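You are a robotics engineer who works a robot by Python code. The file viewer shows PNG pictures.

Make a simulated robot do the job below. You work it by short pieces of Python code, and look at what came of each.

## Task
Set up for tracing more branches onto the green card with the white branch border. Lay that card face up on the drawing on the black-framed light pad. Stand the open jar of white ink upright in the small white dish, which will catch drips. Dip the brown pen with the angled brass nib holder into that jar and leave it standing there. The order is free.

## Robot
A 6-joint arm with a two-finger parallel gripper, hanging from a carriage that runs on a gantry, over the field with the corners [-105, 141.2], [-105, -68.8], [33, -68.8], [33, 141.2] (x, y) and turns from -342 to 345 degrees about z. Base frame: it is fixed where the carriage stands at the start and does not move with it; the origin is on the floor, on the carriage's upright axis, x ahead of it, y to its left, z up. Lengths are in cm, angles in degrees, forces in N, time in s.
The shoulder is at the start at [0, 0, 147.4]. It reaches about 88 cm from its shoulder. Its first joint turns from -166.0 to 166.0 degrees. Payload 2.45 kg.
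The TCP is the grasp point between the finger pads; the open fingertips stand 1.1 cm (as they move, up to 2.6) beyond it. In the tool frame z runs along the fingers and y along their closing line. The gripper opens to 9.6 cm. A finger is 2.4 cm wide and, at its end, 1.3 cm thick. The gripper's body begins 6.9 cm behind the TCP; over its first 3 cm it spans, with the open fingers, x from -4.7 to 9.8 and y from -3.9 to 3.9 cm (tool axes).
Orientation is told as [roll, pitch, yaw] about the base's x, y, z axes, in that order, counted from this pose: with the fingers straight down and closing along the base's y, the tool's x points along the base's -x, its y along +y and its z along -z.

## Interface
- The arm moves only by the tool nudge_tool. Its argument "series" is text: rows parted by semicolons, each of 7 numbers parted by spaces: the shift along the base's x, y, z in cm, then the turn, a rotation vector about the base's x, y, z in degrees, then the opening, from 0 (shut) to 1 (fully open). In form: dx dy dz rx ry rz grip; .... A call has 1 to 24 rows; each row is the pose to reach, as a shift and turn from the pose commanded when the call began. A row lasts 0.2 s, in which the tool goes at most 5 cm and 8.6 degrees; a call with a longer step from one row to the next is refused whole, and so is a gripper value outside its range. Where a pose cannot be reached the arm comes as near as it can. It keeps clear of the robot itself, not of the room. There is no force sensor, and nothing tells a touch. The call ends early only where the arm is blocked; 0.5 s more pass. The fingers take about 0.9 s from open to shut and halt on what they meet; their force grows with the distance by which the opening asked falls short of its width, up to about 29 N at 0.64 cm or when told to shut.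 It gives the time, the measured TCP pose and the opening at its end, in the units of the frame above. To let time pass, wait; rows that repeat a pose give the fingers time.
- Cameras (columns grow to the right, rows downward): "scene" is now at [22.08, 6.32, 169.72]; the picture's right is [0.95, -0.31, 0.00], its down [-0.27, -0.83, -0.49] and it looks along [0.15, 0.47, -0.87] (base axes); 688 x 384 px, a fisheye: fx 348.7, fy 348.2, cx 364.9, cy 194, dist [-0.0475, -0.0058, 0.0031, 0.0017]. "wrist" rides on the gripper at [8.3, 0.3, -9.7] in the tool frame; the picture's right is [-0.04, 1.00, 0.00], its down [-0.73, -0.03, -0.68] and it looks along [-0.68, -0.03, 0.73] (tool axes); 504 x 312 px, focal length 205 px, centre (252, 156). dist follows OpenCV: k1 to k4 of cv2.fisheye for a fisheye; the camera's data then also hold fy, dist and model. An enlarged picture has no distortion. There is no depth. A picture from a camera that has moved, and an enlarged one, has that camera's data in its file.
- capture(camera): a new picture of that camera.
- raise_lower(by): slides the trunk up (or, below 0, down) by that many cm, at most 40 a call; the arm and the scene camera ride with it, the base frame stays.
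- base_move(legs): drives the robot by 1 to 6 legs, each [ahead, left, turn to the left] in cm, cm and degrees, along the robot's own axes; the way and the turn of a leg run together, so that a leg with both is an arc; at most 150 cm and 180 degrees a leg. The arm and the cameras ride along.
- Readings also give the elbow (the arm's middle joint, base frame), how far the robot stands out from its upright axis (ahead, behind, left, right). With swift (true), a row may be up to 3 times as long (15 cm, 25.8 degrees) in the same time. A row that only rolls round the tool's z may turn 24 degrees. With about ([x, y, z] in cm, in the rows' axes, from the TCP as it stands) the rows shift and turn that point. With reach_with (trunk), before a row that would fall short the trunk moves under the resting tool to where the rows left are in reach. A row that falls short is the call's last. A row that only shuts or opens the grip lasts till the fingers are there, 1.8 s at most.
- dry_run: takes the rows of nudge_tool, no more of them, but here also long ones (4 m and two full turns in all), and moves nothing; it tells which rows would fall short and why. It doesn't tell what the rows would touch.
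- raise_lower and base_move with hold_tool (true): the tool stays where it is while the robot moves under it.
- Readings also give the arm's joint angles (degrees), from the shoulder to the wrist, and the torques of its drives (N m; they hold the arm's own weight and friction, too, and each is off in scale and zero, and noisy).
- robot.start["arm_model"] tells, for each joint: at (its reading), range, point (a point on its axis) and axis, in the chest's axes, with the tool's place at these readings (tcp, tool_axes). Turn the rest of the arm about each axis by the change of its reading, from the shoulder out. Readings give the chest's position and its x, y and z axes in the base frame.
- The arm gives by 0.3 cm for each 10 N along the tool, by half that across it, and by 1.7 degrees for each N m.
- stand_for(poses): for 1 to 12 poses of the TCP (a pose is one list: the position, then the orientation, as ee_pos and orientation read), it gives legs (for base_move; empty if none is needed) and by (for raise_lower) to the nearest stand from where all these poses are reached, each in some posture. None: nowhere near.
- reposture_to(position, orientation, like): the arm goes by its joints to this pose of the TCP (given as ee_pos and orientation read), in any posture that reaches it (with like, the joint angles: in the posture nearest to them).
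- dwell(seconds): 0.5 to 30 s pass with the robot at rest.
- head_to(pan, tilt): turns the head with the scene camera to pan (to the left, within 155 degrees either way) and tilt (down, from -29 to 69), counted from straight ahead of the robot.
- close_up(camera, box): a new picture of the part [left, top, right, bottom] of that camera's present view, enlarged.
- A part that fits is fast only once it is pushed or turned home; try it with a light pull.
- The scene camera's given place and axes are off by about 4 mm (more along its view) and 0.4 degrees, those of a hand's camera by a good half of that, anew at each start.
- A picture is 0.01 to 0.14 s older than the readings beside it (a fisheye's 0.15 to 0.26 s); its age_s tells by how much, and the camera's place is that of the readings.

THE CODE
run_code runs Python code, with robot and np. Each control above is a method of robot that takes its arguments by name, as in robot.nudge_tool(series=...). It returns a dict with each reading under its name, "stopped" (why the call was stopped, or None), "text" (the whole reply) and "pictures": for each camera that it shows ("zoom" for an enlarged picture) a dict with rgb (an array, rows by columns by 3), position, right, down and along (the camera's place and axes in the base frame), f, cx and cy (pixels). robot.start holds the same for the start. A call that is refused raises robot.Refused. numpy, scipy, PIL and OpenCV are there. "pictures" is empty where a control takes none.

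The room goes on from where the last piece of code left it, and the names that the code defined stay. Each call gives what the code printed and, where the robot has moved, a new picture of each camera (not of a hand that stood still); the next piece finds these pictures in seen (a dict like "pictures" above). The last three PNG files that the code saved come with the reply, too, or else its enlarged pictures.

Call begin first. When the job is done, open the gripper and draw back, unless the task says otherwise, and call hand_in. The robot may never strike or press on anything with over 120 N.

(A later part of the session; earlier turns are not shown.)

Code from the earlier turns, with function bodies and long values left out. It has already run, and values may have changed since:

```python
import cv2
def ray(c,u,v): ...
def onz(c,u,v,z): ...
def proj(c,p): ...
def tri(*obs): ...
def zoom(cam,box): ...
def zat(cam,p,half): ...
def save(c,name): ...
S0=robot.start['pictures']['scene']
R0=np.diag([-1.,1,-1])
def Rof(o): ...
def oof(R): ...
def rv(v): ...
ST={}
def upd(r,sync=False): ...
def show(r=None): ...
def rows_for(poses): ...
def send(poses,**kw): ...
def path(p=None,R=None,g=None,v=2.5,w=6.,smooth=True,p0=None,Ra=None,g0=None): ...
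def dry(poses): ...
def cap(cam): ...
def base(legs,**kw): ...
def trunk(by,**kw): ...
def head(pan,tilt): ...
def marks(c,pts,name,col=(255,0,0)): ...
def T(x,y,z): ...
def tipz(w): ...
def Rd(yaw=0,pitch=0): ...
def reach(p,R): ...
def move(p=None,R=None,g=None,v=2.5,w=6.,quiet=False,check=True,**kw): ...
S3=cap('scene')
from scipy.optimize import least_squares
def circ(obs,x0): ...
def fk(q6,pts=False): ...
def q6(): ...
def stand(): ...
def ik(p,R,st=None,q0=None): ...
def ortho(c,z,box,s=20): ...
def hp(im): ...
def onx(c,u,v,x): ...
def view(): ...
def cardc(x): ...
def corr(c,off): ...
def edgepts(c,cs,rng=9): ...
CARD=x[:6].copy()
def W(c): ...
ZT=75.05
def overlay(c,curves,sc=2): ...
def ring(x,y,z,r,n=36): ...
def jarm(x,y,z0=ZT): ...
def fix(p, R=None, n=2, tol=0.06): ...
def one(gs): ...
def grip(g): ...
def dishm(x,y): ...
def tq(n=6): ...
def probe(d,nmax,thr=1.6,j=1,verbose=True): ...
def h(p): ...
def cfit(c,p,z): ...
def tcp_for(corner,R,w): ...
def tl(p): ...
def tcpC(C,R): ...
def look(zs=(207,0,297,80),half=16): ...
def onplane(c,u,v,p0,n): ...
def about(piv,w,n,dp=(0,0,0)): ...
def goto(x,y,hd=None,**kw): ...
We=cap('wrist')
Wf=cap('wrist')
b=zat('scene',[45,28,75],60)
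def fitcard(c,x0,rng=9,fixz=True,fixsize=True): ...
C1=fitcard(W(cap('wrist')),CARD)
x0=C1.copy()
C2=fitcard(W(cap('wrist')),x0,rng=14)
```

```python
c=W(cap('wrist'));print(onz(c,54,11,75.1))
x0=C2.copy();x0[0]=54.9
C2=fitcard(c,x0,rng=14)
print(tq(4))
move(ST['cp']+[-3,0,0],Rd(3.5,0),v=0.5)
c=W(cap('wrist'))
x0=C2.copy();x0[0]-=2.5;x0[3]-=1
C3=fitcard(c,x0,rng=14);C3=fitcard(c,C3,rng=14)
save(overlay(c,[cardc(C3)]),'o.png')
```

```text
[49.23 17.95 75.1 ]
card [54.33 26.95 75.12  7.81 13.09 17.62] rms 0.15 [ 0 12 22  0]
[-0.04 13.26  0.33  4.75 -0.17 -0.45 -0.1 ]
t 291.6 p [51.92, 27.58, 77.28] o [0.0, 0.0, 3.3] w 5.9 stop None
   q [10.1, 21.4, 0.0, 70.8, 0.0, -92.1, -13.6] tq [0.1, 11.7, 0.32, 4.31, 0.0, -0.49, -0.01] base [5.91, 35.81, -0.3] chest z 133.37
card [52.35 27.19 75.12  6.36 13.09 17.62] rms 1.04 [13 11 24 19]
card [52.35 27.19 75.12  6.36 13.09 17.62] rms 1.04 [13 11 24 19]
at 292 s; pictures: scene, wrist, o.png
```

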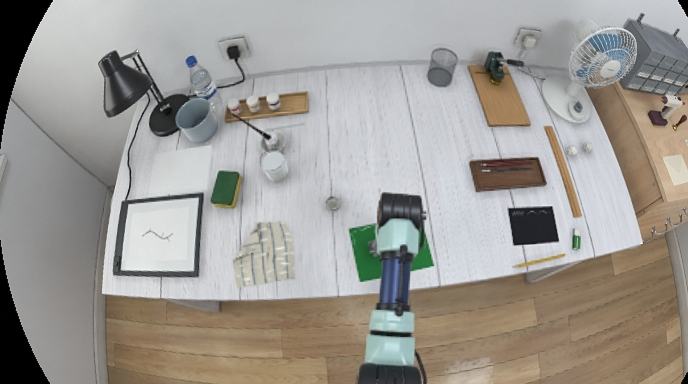

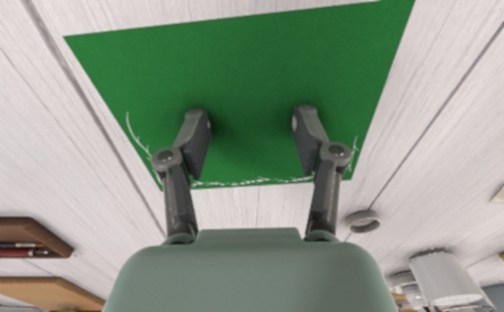

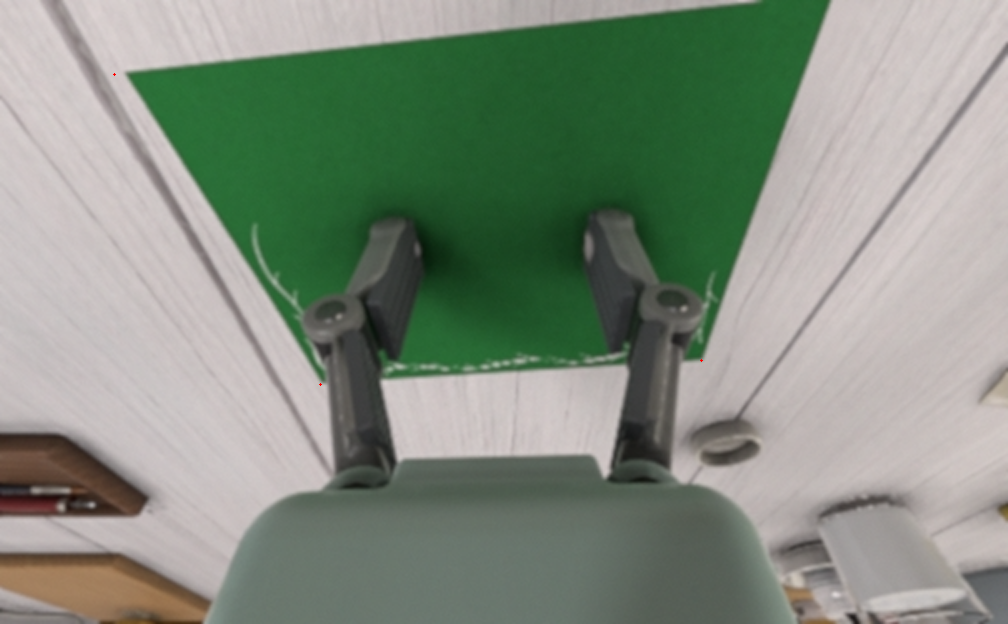

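```python
ZP=ST['cp'][2]
def drag(xs,ys,yaw0,dx,dy,yaw1,zp):
    move(ST['cp']+[0,0,1.2],v=1,quiet=True)
    move([xs,ys,ST['cp'][2]],Rd(yaw0,0),v=2,quiet=True)
    t0=tq(3)
    move([xs,ys,zp+0.4],v=0.6,quiet=True);t1=tq(3)
    move([xs,ys,zp],v=0.3);t2=tq(3);print(t0,t1,t2)
    move([xs+dx,ys+dy,zp],Rd(yaw1,0),v=0.5)
drag(55.5,27.5,6,-5,0,0,ZP)
c=W(cap('wrist'))
x0=C3.copy();x0[0]-=4;x0[3]-=3
C4=fitcard(c,x0,rng=18);C4=fitcard(c,C4,rng=14)
save(overlay(c,[cardc(C4)]),'o.png')
```

```text
t 297.9 p [55.68, 27.64, 77.43] o [0.0, 0.3, 6.0] w 5.91 stop None
   q [9.3, 28.9, 0.0, 58.7, 0.0, -87.8, -15.4] tq [-0.22, 15.99, 0.16, 5.24, 0.08, 0.37, -0.1] base [5.9, 35.81, -0.3] chest z 133.69
[-0.24 16.67  0.22  6.77 -0.03 -0.15 -0.07] [-0.17 16.83  0.15  6.83 -0.04 -0.14 -0.06] [-0.17 15.54  0.32  5.79 -0.01  0.3  -0.06]
t 302.6 p [50.82, 27.6, 77.31] o [-0.1, -0.1, 0.1] w 5.91 stop None
   q [10.4, 19.1, 0.0, 74.2, 0.0, -93.3, -10.7] tq [-0.19, 10.43, 0.18, 4.23, -0.07, -0.45, -0.12] base [5.91, 35.81, -0.3] chest z 133.58
card [49.36 27.14 75.12  0.68 13.09 17.62] rms 1.0 [24  9 20  0]
card [49.36 27.15 75.12  0.37 13.09 17.62] rms 1.01 [24  9 18  0]
at 303 s; pictures: scene, wrist, o.png
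```

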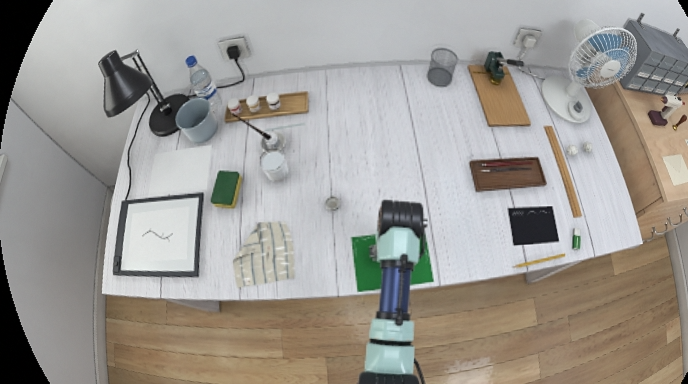

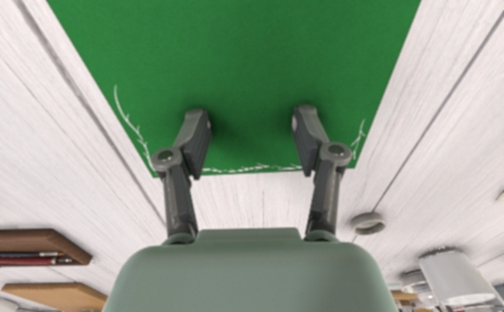

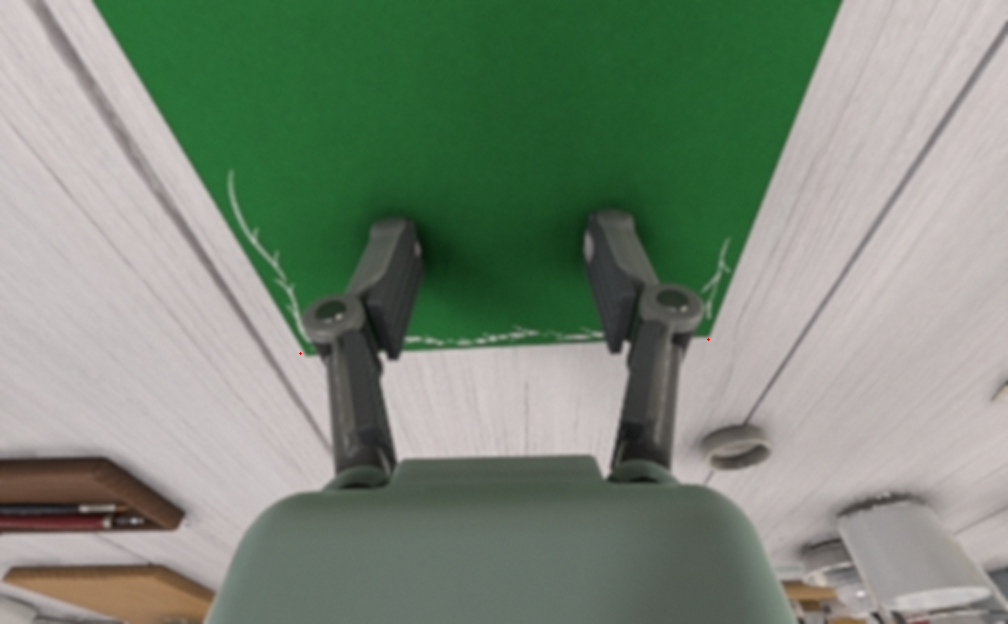

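```python
drag(52.3,27.4,0,-4.3,0,0,ZP)
c=W(cap('wrist'))
x0=C4.copy();x0[0]-=3
C5=fitcard(c,x0,rng=18);C5=fitcard(c,C5,rng=14)
b=zat('scene',[44,27,75],55)
save(overlay(c,[cardc(C5)]),'o.png');save(b,'b.png')
```

```text
t 308.5 p [52.44, 27.55, 77.26] o [0.1, 0.3, 0.1] w 5.91 stop None
   q [10.1, 22.5, 0.0, 69.0, 0.0, -91.7, -10.4] tq [-0.16, 14.18, 0.42, 5.22, 0.03, 0.39, -0.09] base [5.91, 35.81, -0.3] chest z 133.68
[-0.13 15.24  0.28  6.79 -0.05 -0.15 -0.05] [-0.13 15.41  0.2   6.73 -0.03 -0.14 -0.06] [-0.48 13.78  0.18  5.54  0.    0.24 -0.09]
t 312.7 p [48.24, 27.48, 77.28] o [0.0, 0.0, 0.2] w 5.91 stop None
   q [11.1, 14.8, 0.0, 80.5, 0.1, -95.2, -11.5] tq [-0.18, 10.47, 0.31, 5.18, -0.17, -0.41, -0.02] base [5.91, 35.81, -0.3] chest z 133.67
card [46.87 27.22 75.12  2.11 13.09 17.62] rms 0.85 [21 11 21  0]
card [46.87 27.25 75.12  1.56 13.09 17.62] rms 0.71 [23 10 21  0]
at 313 s; pictures: scene, wrist, o.png, b.png
```

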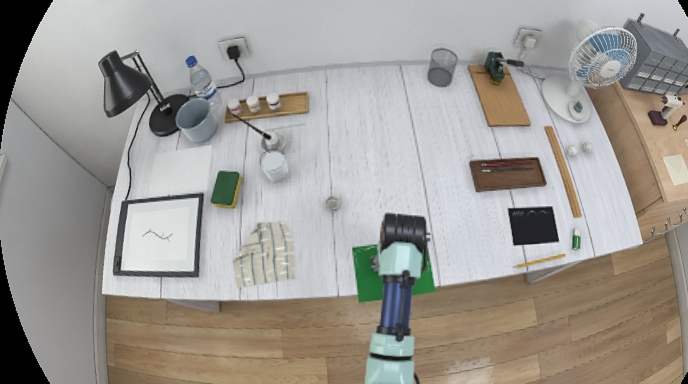

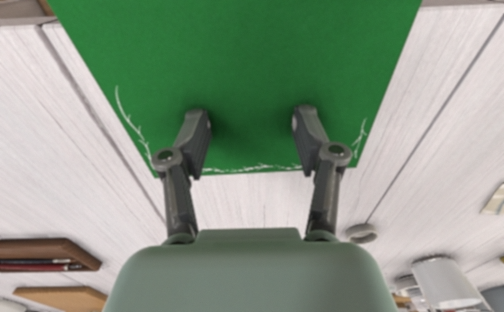

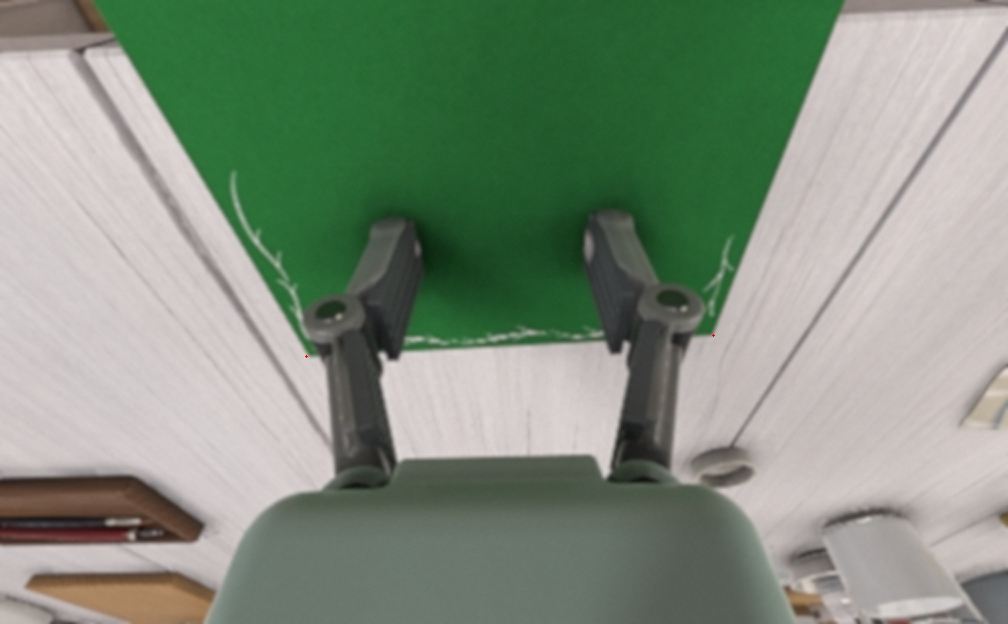

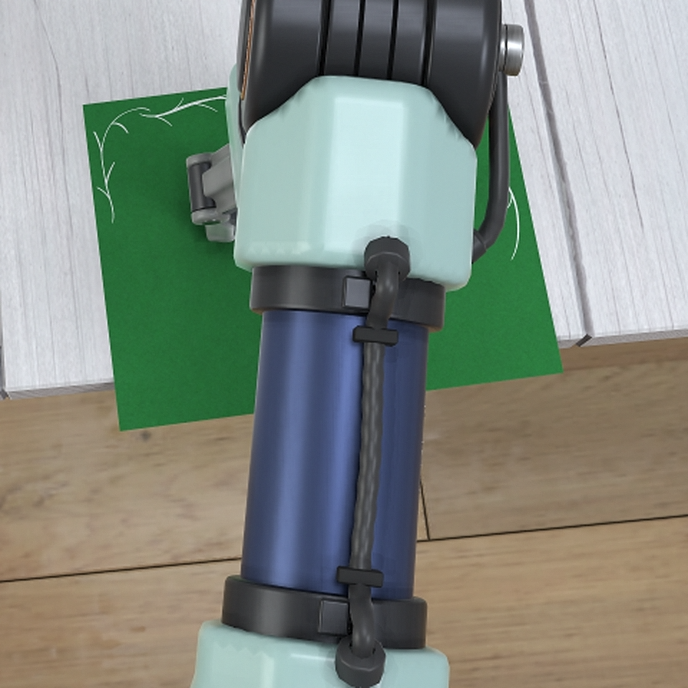

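```python
move(ST['cp']+[-2.2,0,0],Rd(-1.5,0),v=0.5)
move(ST['cp']+[0,0,1.0],v=0.4)
move([43,27.3,86],Rd(0,0),v=2)
c=W(cap('wrist'))
x0=C5.copy();x0[0]-=1.4
C6=fitcard(c,x0,rng=14);print(np.array(cardc(C6)))
save(overlay(c,[cardc(C6),[[42.15,y,ZT] for y in range(10,45,2)]]),'o.png')
RA=lambda tilt,side,yaw=0: rv([0,0,yaw])@rv([0,-90+tilt,0])@R0@rv([0,0,side*90])
for side in (1,-1):
    print('side',side,'camera dir',RA(0,side)[:,0],'y',RA(0,side)[:,1])
    for st in [(-20,5,118,0),(-20,50,118,0),(-15,0,112,0),(-15,55,112,0)]:
        for q0 in ([0,20,70,60,-40,0],[0,20,70,-60,-40,0]):
            print(st,ik([38,27,75.1],RA(0,side),st,np.array(q0,float)))
```

```text
t 314.2 p [46.0, 27.43, 77.31] o [-0.1, -0.1, -1.5] w 5.91 stop None
   q [11.7, 11.0, 0.0, 85.6, 0.0, -96.5, -10.4] tq [-0.21, 8.49, 0.3, 3.85, -0.2, -0.64, 0.0] base [5.91, 35.81, -0.3] chest z 133.63
t 315.5 p [45.89, 27.56, 78.06] o [0.0, 0.1, -1.5] w 5.91 stop None
   q [11.7, 11.1, 0.0, 87.0, 0.0, -98.2, -10.4] tq [-0.22, 12.56, 0.27, 6.56, 0.0, -0.16, -0.08] base [5.91, 35.81, -0.3] chest z 133.65
t 317.0 p [42.99, 27.31, 85.99] o [0.0, -0.1, 0.1] w 5.91 stop None
   q [12.8, 8.5, 0.0, 105.4, 0.0, -113.9, -13.0] tq [-0.2, 11.59, 0.14, 6.43, -0.05, -0.17, 0.0] base [5.91, 35.81, -0.3] chest z 133.65
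card [45.43 27.23 75.12  0.49 13.09 17.62] rms 0.39 [15 15 19 13]
[[38.95 18.36 75.12]
 [52.05 18.47 75.12]
 [51.9  36.1  75.12]
 [38.8  35.99 75.12]]
side 1 camera dir [-0.  1. -0.] y [0. 0. 1.]
(-20, 5, 118, 0) (array([-31.5,  15.6,  62.6,  71.5,  33.5,  21.8]), 0.0, 'elbow', array([-8.9, 11.8, 84.9]), 'wrist', array([15.8, 27. , 75.1]))
(-20, 5, 118, 0) (array([-31.5,  15.6,  62.6,  71.5,  33.5,  21.8]), 0.0, 'elbow', array([-8.9, 11.8, 84.9]), 'wrist', array([15.8, 27. , 75.1]))
(-20, 50, 118, 0) (array([ 32.7,  16.7,  61. , 108.4, -34.7, -22. ]), 0.0, 'elbow', array([-8.5, 42.6, 85.1]), 'wrist', array([15.8, 27. , 75.1]))
(-20, 50, 118, 0) (array([ 32.7,  16.7,  61. , 108.4, -34.7, -22. ]), 0.0, 'elbow', array([-8.5, 42.6, 85.1]), 'wrist', array([15.8, 27. , 75.1]))
(-15, 0, 112, 0) (array([-41.2,  11.3,  80.1,  91.6,  41.2,  -2.1]), 0.0, 'elbow', array([-7.1,  6.9, 78. ]), 'wrist', array([15.8, 27. , 75.1]))
(-15, 0, 112, 0) (array([-41. ,  10.9,  82.5, -83.4, -41. , 172. ]), 0.75, 'elbow', array([-7.3,  6.7, 77.9]), 'wrist', array([15.8, 26.8, 76.1]))
(-15, 55, 112, 0) (array([ 42.2,  12.5,  78.5,  88.9, -42.2,   1.5]), 0.0, 'elbow', array([-6.7, 47.5, 78.2]), 'wrist', array([15.8, 27. , 75.1]))
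(-15, 55, 112, 0) (array([ 42.2,  12.5,  78.5,  88.9, -42.2,   1.5]), 0.0, 'elbow', array([-6.7, 47.5, 78.2]), 'wrist', array([15.8, 27. , 75.1]))
side -1 camera dir [-0. -1. -0.] y [-0.  0. -1.]
(-20, 5, 118, 0) (array([ -31.5,   15.6,   62.6, -108.4,  -33.5,   21.8]), 0.0, 'elbow', array([-8.9, 11.8, 84.9]), 'wrist', array([15.8, 27. , 75.1]))
(-20, 5, 118, 0) (array([ -31.5,   15.6,   62.6, -108.4,  -33.5,   21.8]), 0.0, 'elbow', array([-8.9, 11.8, 84.9]), 'wrist', array([15.8, 27. , 75.1]))
(-20, 50, 118, 0) (array([ 32.7,  16.7,  61. , -71.6,  34.7, -22. ]), 0.0, 'elbow', array([-8.5, 42.6, 85.1]), 'wrist', array([15.8, 27. , 75.1]))
(-20, 50, 118, 0) (array([ 32.7,  16.7,  61. , -71.6,  34.7, -22. ]), 0.0, 'elbow', array([-8.5, 42.6, 85.1]), 'wrist', array([15.8, 27. , 75.1]))
(-15, 0, 112, 0) (array([-41.2,  11.3,  80.1, -88.4, -41.2,  -2.1]), 0.0, 'elbow', array([-7.1,  6.9, 78. ]), 'wrist', array([15.8, 27. , 75.1]))
(-15, 0, 112, 0) (array([-41.2,  11.3,  80.1, -88.4, -41.2,  -2.1]), 0.0, 'elbow', array([-7.1,  6.9, 78. ]), 'wrist', array([15.8, 27. , 75.1]))
(-15, 55, 112, 0) (array([  42. ,   12. ,   81.3,   83.4,  -41.9, -172. ]), 0.85, 'elbow', array([-6.9, 47.7, 78.1]), 'wrist', array([15.8, 27.3, 76.2]))
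(-15, 55, 112, 0) (array([ 42.2,  12.5,  78.5, -91.1,  42.2,   1.5]), 0.0, 'elbow', array([-6.7, 47.5, 78.2]), 'wrist', array([15.8, 27. , 75.1]))
at 317 s; pictures: scene, wrist, o.png
```

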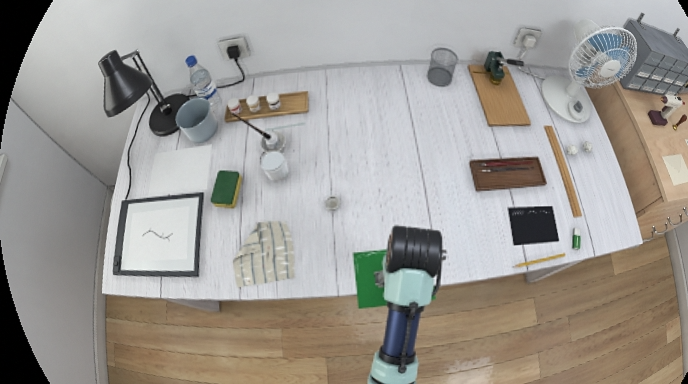

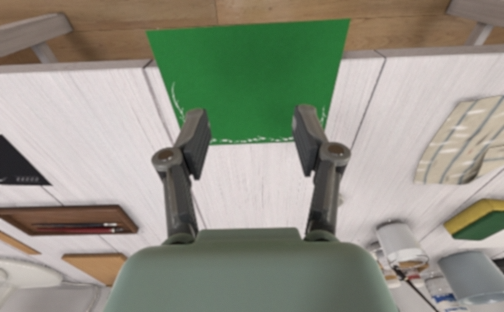

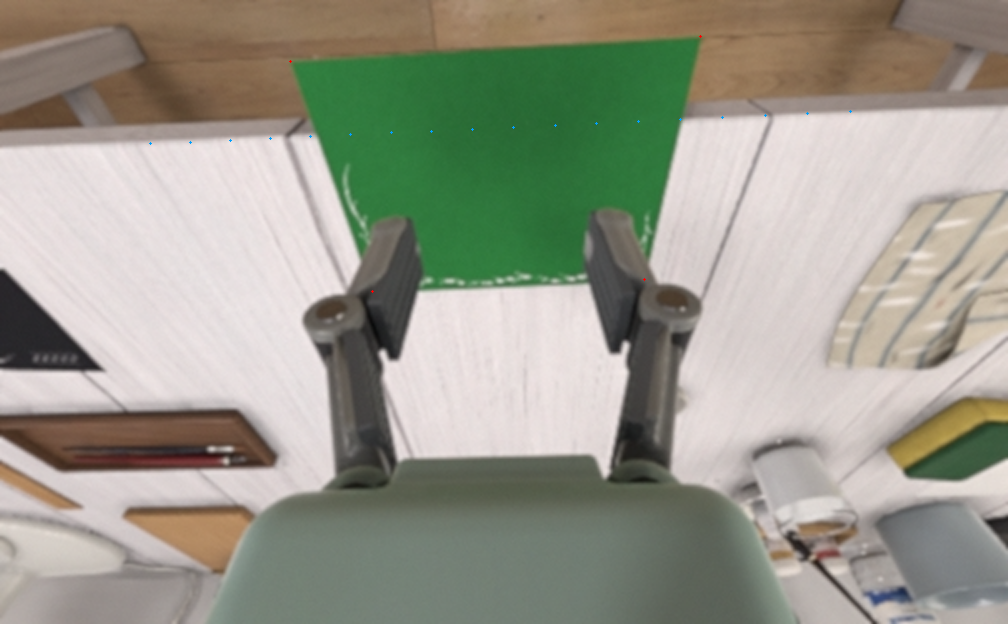

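```python
move([48,33,89],Rd(0,-5),g=1,v=2)
goto(6,92,0)
move([54,91,89],Rd(0,0),v=2)
L1=zoom('wrist',[110,0,394,176])
move([60,91,86],Rd(0,15),v=2)
L2=zoom('wrist',[90,0,414,200])
move([50,91,82],Rd(0,-15),v=2)
L3=zoom('wrist',[90,0,414,200])
for n,c in (('a',L1),('b',L2),('c',L3)): save(cv2.resize(c['rgb'],None,fx=2,fy=2,interpolation=cv2.INTER_CUBIC),n+'.png')
```

```text
t 318.4 p [47.91, 33.18, 88.92] o [-0.3, -4.8, -0.1] w 9.59 stop None
   q [3.7, 13.5, 0.0, 104.4, 0.1, -113.1, -3.7] tq [-0.8, 13.08, 0.24, 6.43, 0.05, 0.06, -0.01] base [5.91, 35.81, -0.3] chest z 133.65
t 321.7 p [47.92, 89.39, 88.99] o [-0.1, -4.8, 0.3] w 9.59 stop None
   q [3.7, 13.6, 0.0, 104.3, 0.2, -113.1, -3.7] tq [0.14, 12.94, 0.44, 6.43, 0.08, -0.04, -0.12] base [5.8, 91.74, 0.3] chest z 133.55
t 323.0 p [53.84, 91.03, 88.99] o [0.1, 0.0, -0.2] w 9.59 stop None
   q [1.4, 25.8, 0.0, 85.8, 0.1, -111.7, -1.0] tq [0.38, 15.44, 0.36, 6.7, 0.02, -0.11, -0.14] base [5.8, 91.78, 0.3] chest z 133.64
t 324.6 p [59.75, 90.96, 85.99] o [0.2, 14.9, 0.0] w 9.59 stop None
   q [1.1, 52.4, 0.0, 30.2, -0.1, -97.5, -0.9] tq [-0.12, 20.75, 0.26, 6.36, -0.06, -0.4, -0.06] base [5.8, 91.78, 0.3] chest z 133.64
t 326.6 p [49.83, 91.09, 82.02] o [-0.3, -15.0, 0.0] w 9.59 stop None
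   q [1.3, 7.5, 0.0, 97.7, 0.0, -90.1, -1.1] tq [-0.52, 11.82, 0.34, 6.9, -0.03, 0.13, -0.11] base [5.8, 91.78, 0.3] chest z 133.64
at 327 s; pictures: scene, wrist, a.png, b.png, c.png
```

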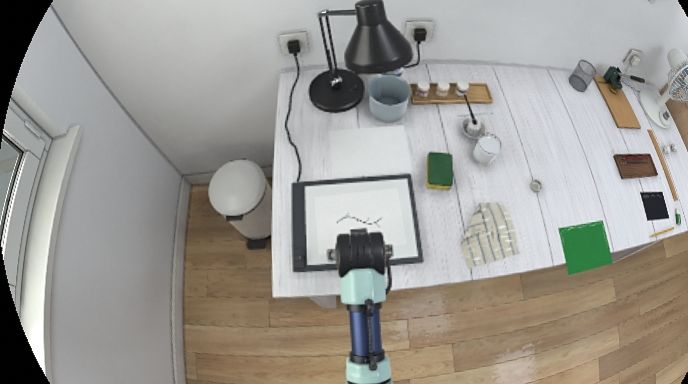

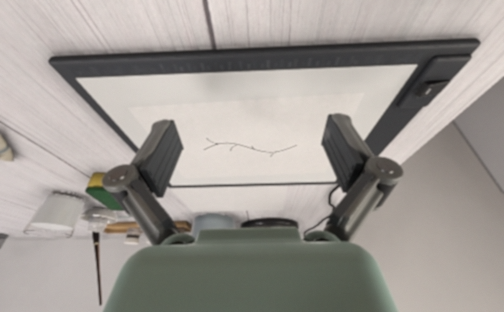

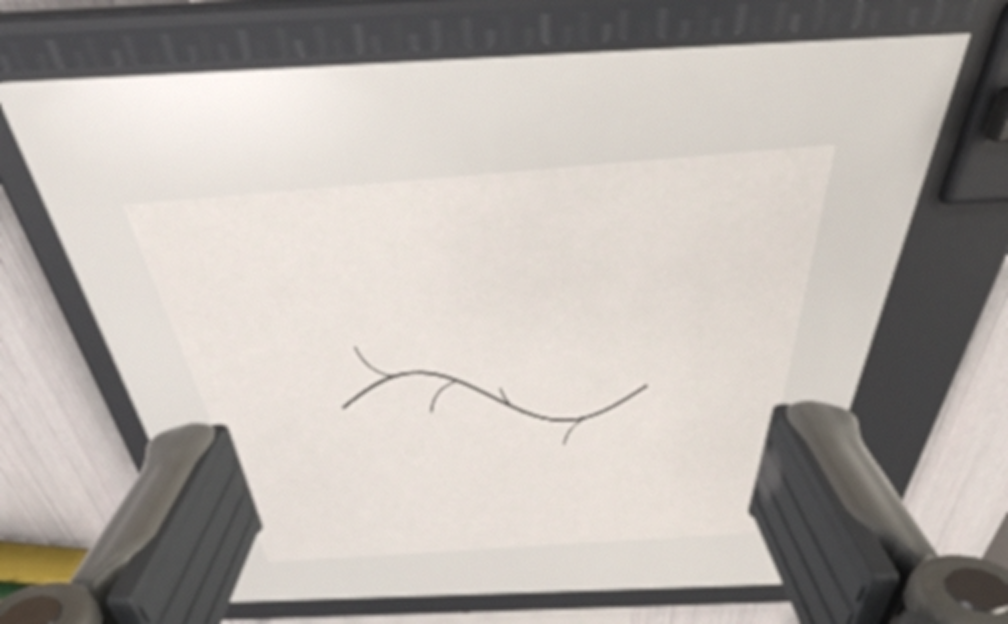

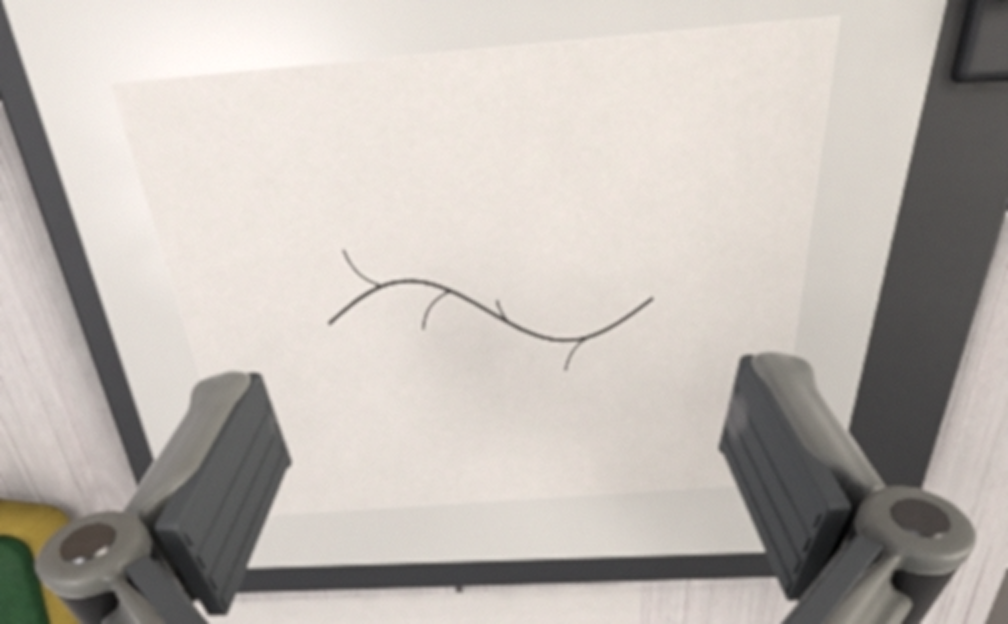

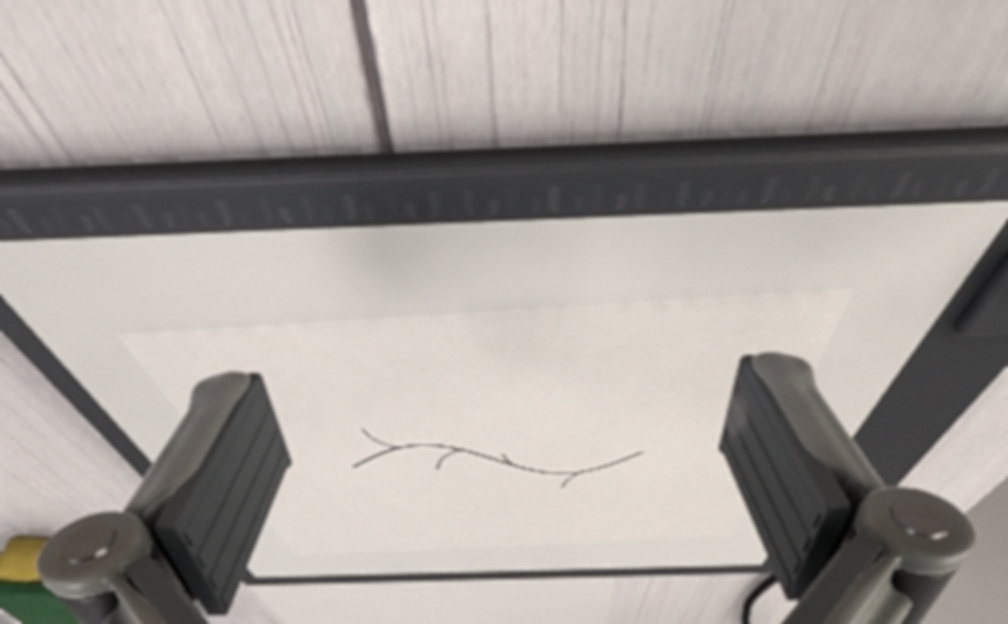

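```python
def t3(*qs): return tri(*[(W(c),*h([q])[0]) for c,q in zip((L1,L2,L3),qs)])
A=t3((343,408),(329,324),(354,467));B=t3((647,385),(653,298),(642,452));print(A,B)
P1=t3((125,205),(114,85),(118,335));P2=t3((835,145),(840,16),(854,288));print(P1,P2)
zp=np.mean([A[0][2],B[0][2],P1[0][2],P2[0][2]]);print(zp)
for q in ((125,205),(835,145),(268,562),(343,408),(647,385),(0,82),(970,33)): print(q,onz(W(L1),*h([q])[0],zp))
S5=cap('scene')
print('shade top',tri((S0,473,5),(S3,145,57)))
print('shade rim',tri((S0,463,33),(S3,163,108)))
for z in (100,105,110): print(z,onz(S0,463,33,z),onz(S3,163,108,z),onz(S5,379,53,z))
s=zoom('scene',[280,0,450,130])
```

```text
(array([59.81, 85.16, 75.81]), array([0.05, 0.02, 0.05])) (array([59.41, 96.03, 75.84]), array([0.02, 0.01, 0.01]))
(array([52.69, 80.06, 75.73]), array([0.07, 0.06, 0.01])) (array([ 52.01, 100.68,  75.8 ]), array([0.01, 0.01, 0.01]))
75.79588530400858
(125, 205) [52.66 80.02 75.8 ]
(835, 145) [ 52.01 100.67  75.8 ]
(268, 562) [67.32 80.36 75.8 ]
(343, 408) [59.85 85.1  75.8 ]
(647, 385) [59.45 96.03 75.8 ]
(0, 82) [49.46 77.94 75.8 ]
(970, 33) [ 49.53 103.49  75.8 ]
shade top (array([ 87.19,  89.6 , 116.73]), array([1.01, 1.01]))
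shade rim (array([ 80.89,  84.3 , 109.46]), array([0.39, 0.39]))
100 [ 89.93  97.01 100.  ] [ 86.88  92.98 100.  ] [ 91.27  83.19 100.  ]
105 [ 85.06  90.5  105.  ] [ 83.81  88.2  105.  ] [ 85.87  83.94 105.  ]
110 [ 80.2  84.  110. ] [ 80.75  83.42 110.  ] [ 80.47  84.7  110.  ]
at 327 s; pictures: 629_zoom.png
```

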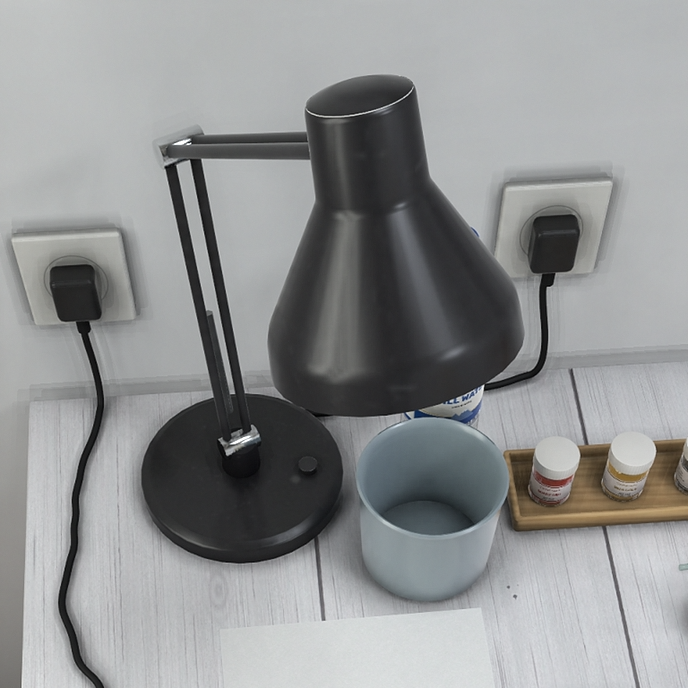

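```python
DR=np.array([59.65,90.55,75.8])
move([50,91,88],Rd(0,-10),g=0.3,v=2)
goto(-20,92,0)
goto(-20,5,0)
move([25,24,86],RA(80,-1),w=7)
move([27,27,84],RA(35,-1),w=7)
trunk(-13,hold_tool=True)
move([31,27.2,76],RA(0,-1,0.5),w=6)
head(20,55)
```

```text
t 327.9 p [49.88, 91.05, 88.04] o [0.2, -10.3, -0.1] w 2.86 stop None
   q [1.7, 12.7, 0.0, 103.1, 0.4, -105.3, -1.2] tq [-0.28, 12.99, 0.35, 6.62, -0.04, 0.15, -0.1] base [5.8, 91.78, 0.3] chest z 133.64
t 330.0 p [24.0, 91.24, 87.88] o [0.2, -10.2, -0.1] w 2.86 stop None
   q [1.6, 12.7, 0.0, 103.0, 0.4, -105.4, -1.2] tq [-0.21, 13.24, 0.23, 6.64, -0.01, 0.04, -0.08] base [-20.31, 92.06, 0.3] chest z 133.58
t 334.5 p [23.96, 2.86, 87.93] o [0.2, -10.2, -0.1] w 2.86 stop None
   q [1.7, 12.7, 0.0, 103.0, 0.5, -105.4, -1.2] tq [-0.54, 12.48, 0.23, 6.94, 0.08, 0.1, -0.08] base [-20.17, 4.21, 0.3] chest z 133.63
t 338.5 p [25.14, 24.02, 86.02] o [-9.8, -0.1, 89.9] w 2.86 stop None
   q [-25.8, 21.1, 0.0, 87.0, -4.2, -99.2, -65.0] tq [0.34, 14.61, 0.22, 7.37, -0.07, 0.06, -0.02] base [-19.85, 3.9, -0.1] chest z 133.6
t 341.3 p [27.17, 26.92, 84.02] o [-55.0, -0.4, 90.1] w 2.86 stop None
   q [-37.9, 4.8, 0.0, 88.6, -39.4, -52.2, -38.9] tq [-1.02, 11.37, 0.22, 7.92, -0.75, 0.46, -0.02] base [-19.85, 3.9, -0.1] chest z 133.6
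t 343.8 p [27.05, 27.17, 84.12] o [-55.0, -0.3, 90.1] w 2.86 stop None
   q [-38.0, 7.8, 0.0, 109.6, -31.9, -72.0, -54.6] tq [-0.34, 12.09, 0.35, 7.15, -0.71, 0.74, -0.05] base [-19.86, 3.9, -0.1] chest z 120.53
t 345.8 p [31.11, 27.12, 75.89] o [-90.1, 0.4, 90.4] w 2.86 stop None
   q [-38.1, 7.4, 0.0, 70.0, -105.7, -39.6, 19.6] tq [-0.8, 12.19, 0.15, 7.54, -0.72, -0.54, -0.16] base [-19.86, 3.9, -0.1] chest z 120.54
at 347 s; pictures: scene, wrist
```

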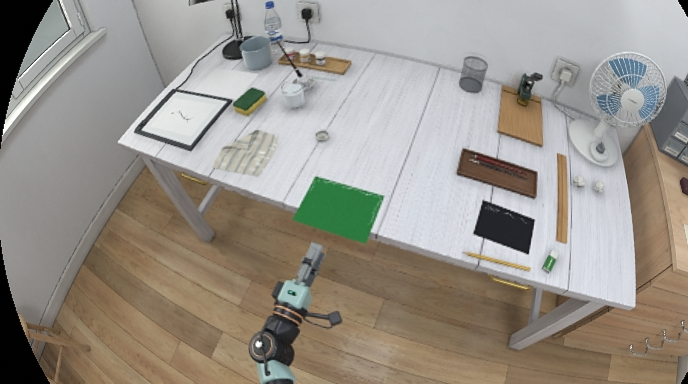

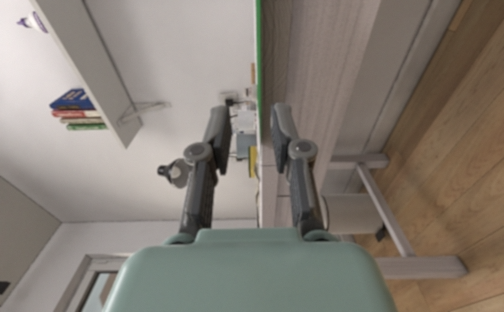

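```python
Rc=RA(0,-1,0.5)
move([35.3,27.2,75.15],Rc,v=1.2)
k1=zoom('wrist',[192,20,312,170]);b=zat('scene',[39,27,75],40)
save(overlay(W(k1),[[[38.87,y,75.1] for y in np.arange(18.4,36,1.)],[T(x,0,2.55) for x in (-1.2,0,1.2)]]),'a.png');save(b,'b.png')
```

```text
t 348.5 p [35.28, 26.93, 75.06] o [-90.1, 0.4, 90.4] w 2.86 stop None
   q [-34.3, 14.5, 0.0, 58.9, -112.9, -37.5, 27.7] tq [-0.91, 13.42, 0.22, 7.79, -0.67, -0.62, -0.15] base [-19.86, 3.9, -0.1] chest z 120.54
at 349 s; pictures: scene, wrist, a.png, b.png
```

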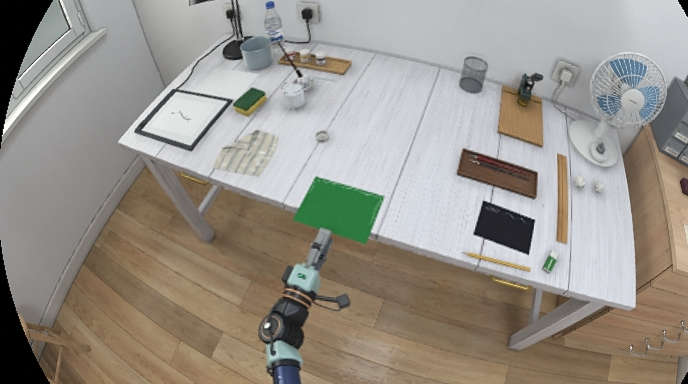

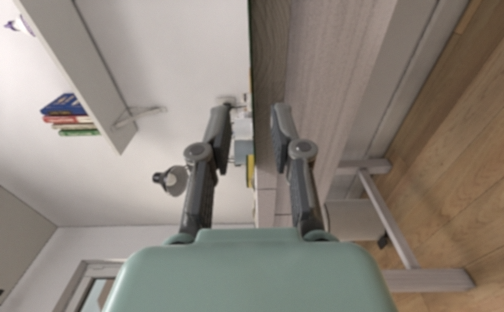

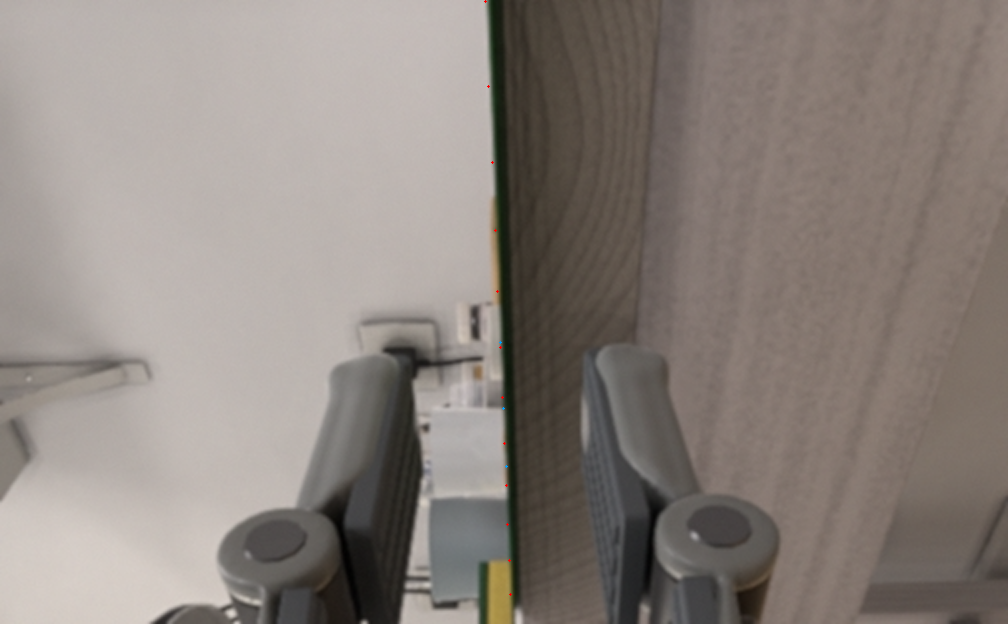

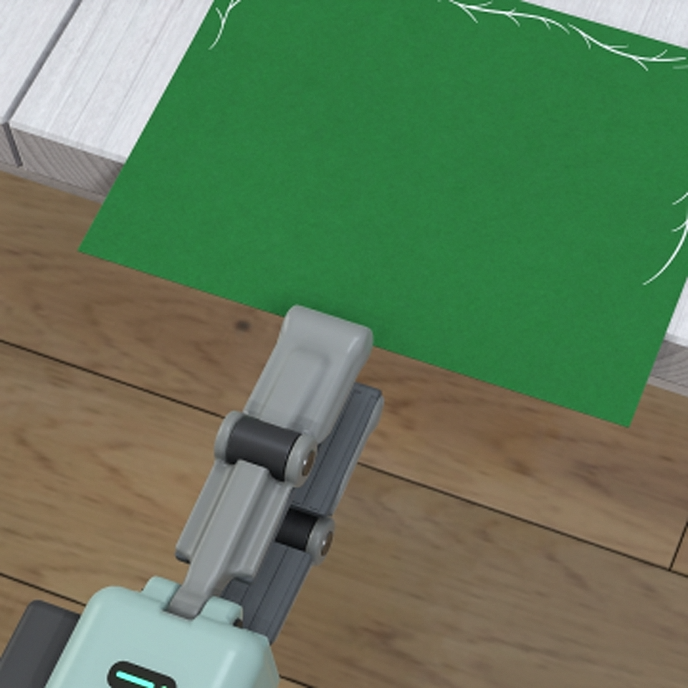

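```python
move([38.25,27.35,75.12],Rc,v=0.6)
grip(0.1)
grip(0.0)
CG=(ST['p'].copy(),ST['R'].copy(),ST['cp'].copy())
k2=zoom('wrist',[192,20,312,170]);b1=zat('scene',[43,27,75],60)
move(ST['cp']+[0,0,2.5],v=0.6)
k3=zoom('wrist',[152,0,352,200]);b=zat('scene',[43,27,75],60)
save(k2,'a.png');save(k3,'b.png');save(b,'c.png')
```

```text
t 350.4 p [38.33, 27.15, 74.97] o [-90.0, 0.4, 90.4] w 2.86 stop None
   q [-32.2, 20.3, 0.0, 50.2, -118.1, -37.0, 33.4] tq [-0.52, 15.52, 0.4, 7.77, -0.63, -0.7, -0.18] base [-19.86, 3.9, -0.1] chest z 120.54
t 351.1 p [38.33, 27.15, 74.97] o [-90.0, 0.4, 90.4] w 0.88 stop None
   q [-32.2, 20.3, 0.0, 50.1, -118.1, -37.0, 33.4] tq [-0.44, 15.3, 0.38, 7.25, -0.68, -0.74, -0.11] base [-19.85, 3.9, -0.1] chest z 120.54
t 352.1 p [38.33, 27.15, 74.97] o [-90.0, 0.4, 90.4] w 0.02 stop None
   q [-32.2, 20.3, 0.0, 50.1, -118.1, -37.0, 33.4] tq [-0.44, 15.26, 0.18, 7.03, -0.71, -0.74, -0.1] base [-19.85, 3.9, -0.1] chest z 120.54
t 353.7 p [38.24, 27.22, 77.69] o [-90.0, 0.3, 90.3] w 0.02 stop None
   q [-32.2, 18.0, 0.0, 58.7, -110.2, -34.4, 23.7] tq [-0.08, 14.67, 0.02, 7.43, -0.8, -0.58, -0.06] base [-19.85, 3.9, -0.1] chest z 120.54
at 354 s; pictures: scene, wrist, a.png, b.png, c.png
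```

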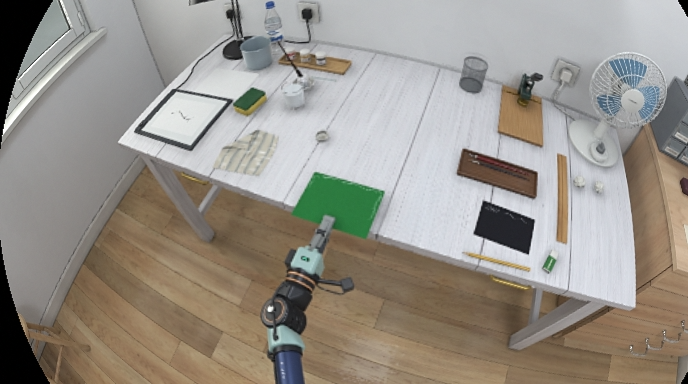

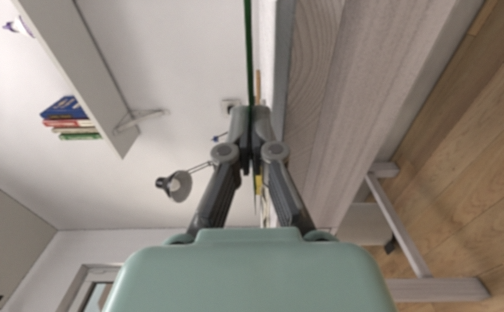

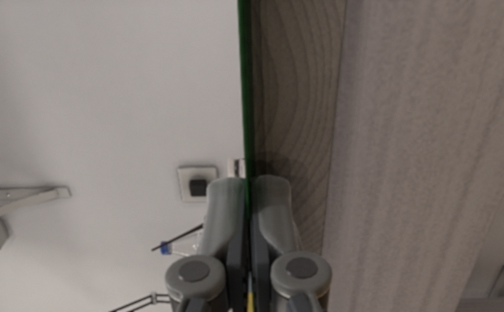

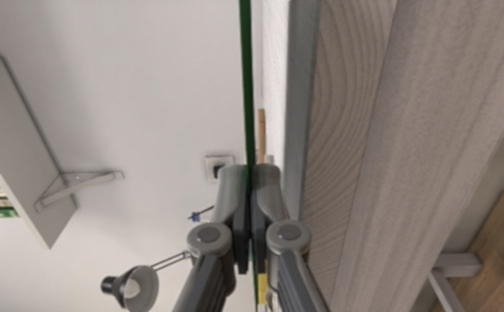

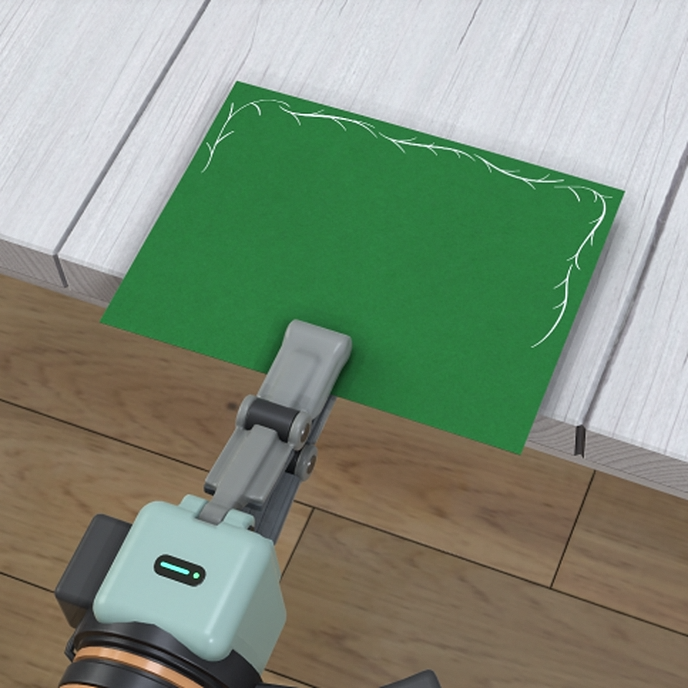

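```python
CT=CG[1].T@(np.array([45.43,27.23,CG[0][2]])-np.array([38.29,27.2,CG[0][2]]));print(CT)
YAW=1.7
def cardtool(): return [T(CT[0]+a*8.81,0,CT[2]+b*6.55) for a,b in ((-1,-1),(-1,1),(1,1),(1,-1))]
for st in [(-6,66,124,0),(-4,66,126,0)]:
    for th,p in ((17,(53,90.4,85)),(17,(53,90.4,79.8)),(50,(54,90.4,79.5)),(50,(48,90.4,86))):
        print(th,ik(p,RA(th,-1,YAW),st))
move([38.3,27.3,85],RA(8,-1,0.5),v=1.5,w=2)
trunk(3.5)
goto(-19,67,0)
goto(-6,66.5,0)
move([52.8,90.4,83.5],RA(17,-1,YAW),v=1.2,w=2)
head(25,55)
b=zat('scene',[58,90.5,77],70)
save(overlay(b,[cardtool(),[A[0],B[0],P1[0],P2[0]]],1),'b.png')
```

```text
[0.02 0.   7.14]
17 (array([-32.1,  17.4,  79.8, -51. , -38.6, -36.3]), 0.0, 'elbow', array([ 5.9, 73.5, 91.3]), 'wrist', array([31.8, 89.8, 91.5]))
17 (array([-32.1,  18.2,  68.8, -62.8, -33. , -21.8]), 0.0, 'elbow', array([ 6.3, 73.7, 91.5]), 'wrist', array([31.8, 89.8, 86.3]))
50 (array([-27.6,  30.4,  68.6, -18.4, -63.2, -61. ]), 0.0, 'elbow', array([12.7, 75.8, 95.3]), 'wrist', array([39.8, 90. , 96.5]))
50 (array([-31.1,  23.5,  92.3, -18.7, -80.2, -63.4]), 0.0, 'elbow', array([ 9., 75., 93.]), 'wrist', array([ 33.8,  90. , 103. ]))
17 (array([-33.6,  14.5,  80.2, -54.7, -38.2, -31.7]), 0.0, 'elbow', array([ 6.3, 72.9, 92.6]), 'wrist', array([31.8, 89.8, 91.5]))
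17 (array([-33.6,  15.7,  68.6, -67.3, -33.2, -16.2]), 0.0, 'elbow', array([ 6.9, 73.2, 92.9]), 'wrist', array([31.8, 89.8, 86.3]))
50 (array([-28.7,  26.9,  70.6, -19.3, -62.2, -59.4]), 0.0, 'elbow', array([12.9, 75.3, 96.1]), 'wrist', array([39.8, 90. , 96.5]))
50 (array([-32.4,  19.9,  94.1, -19.5, -78.8, -61.6]), 0.0, 'elbow', array([ 9.1, 74.3, 94. ]), 'wrist', array([ 33.8,  90. , 103. ]))
t 355.4 p [38.49, 27.23, 84.92] o [-82.4, 0.2, 90.5] w 0.02 stop None
   q [-31.9, 15.0, 0.0, 82.6, -64.9, -35.0, -25.3] tq [-0.74, 14.68, 0.35, 7.86, -0.76, 0.38, -0.07] base [-19.85, 3.9, -0.1] chest z 120.54
t 356.4 p [38.44, 27.24, 88.46] o [-81.9, 0.4, 90.5] w 0.02 stop None
   q [-31.9, 15.1, 0.0, 83.3, -63.2, -35.6, -27.3] tq [-0.31, 14.58, 0.55, 8.3, -0.67, 0.37, -0.15] base [-19.86, 3.9, -0.1] chest z 123.96
t 360.1 p [38.74, 90.45, 88.4] o [-81.8, 0.4, 90.8] w 0.02 stop None
   q [-31.9, 15.0, 0.0, 83.3, -63.3, -35.6, -27.2] tq [-0.33, 14.88, 0.58, 7.94, -0.81, 0.36, -0.01] base [-20.06, 67.01, 0.3] chest z 123.94
t 361.7 p [52.66, 90.0, 88.37] o [-81.8, 0.4, 90.8] w 0.02 stop None
   q [-31.9, 15.0, 0.0, 83.3, -63.3, -35.6, -27.2] tq [-0.18, 14.92, 0.12, 7.81, -0.69, 0.4, -0.16] base [-6.1, 66.66, 0.2] chest z 123.89
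t 363.9 p [52.65, 90.53, 83.52] o [-73.1, 0.0, 91.5] w 0.02 stop None
   q [-31.6, 16.2, 0.0, 78.7, -53.6, -37.2, -33.1] tq [-0.24, 14.87, 0.16, 8.11, -0.74, 0.57, -0.03] base [-6.05, 66.66, 0.2] chest z 123.89
at 365 s; pictures: scene, wrist, b.png
```

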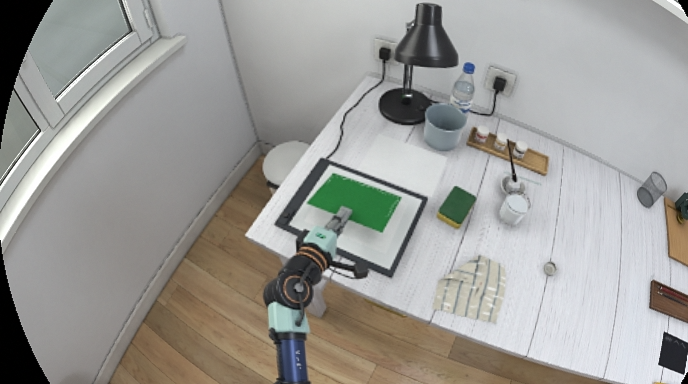

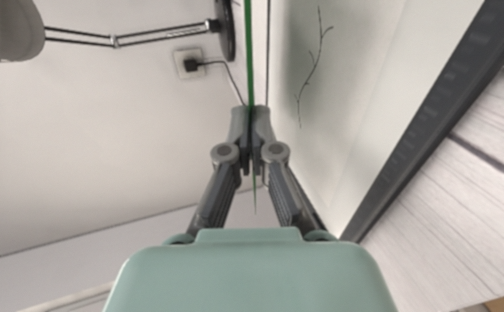

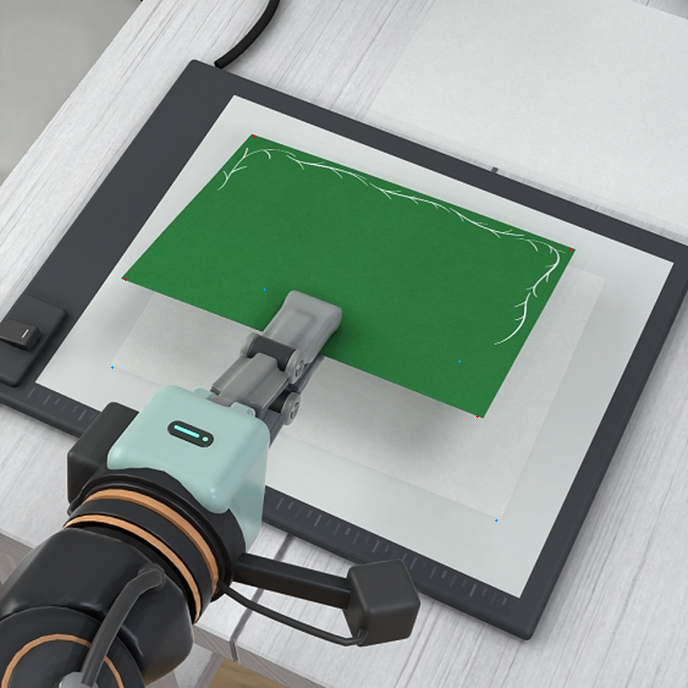

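```python
move([52.9,90.45,80.0],RA(17,-1,YAW),v=0.6,w=2)
print(np.array(cardtool()))
b=zat('scene',[59,90.5,77],62)
save(overlay(b,[cardtool(),[A[0],B[0],P1[0],P2[0]]],1),'b.png')
k=zoom('wrist',[150,0,400,220]);save(cv2.resize(k['rgb'],None,fx=2,fy=2,interpolation=cv2.INTER_CUBIC),'a.png')
```

```text
t 366.9 p [52.82, 90.51, 79.91] o [-73.1, 0.0, 91.5] w 0.02 stop None
   q [-31.5, 17.2, 0.0, 70.5, -62.2, -33.2, -22.6] tq [-0.5, 15.66, 0.07, 7.94, -0.72, 0.35, -0.04] base [-6.05, 66.66, 0.2] chest z 123.89
[[53.15 99.31 79.74]
 [65.68 99.64 75.93]
 [66.15 82.03 75.93]
 [53.62 81.7  79.74]]
at 367 s; pictures: scene, wrist, b.png, a.png
```

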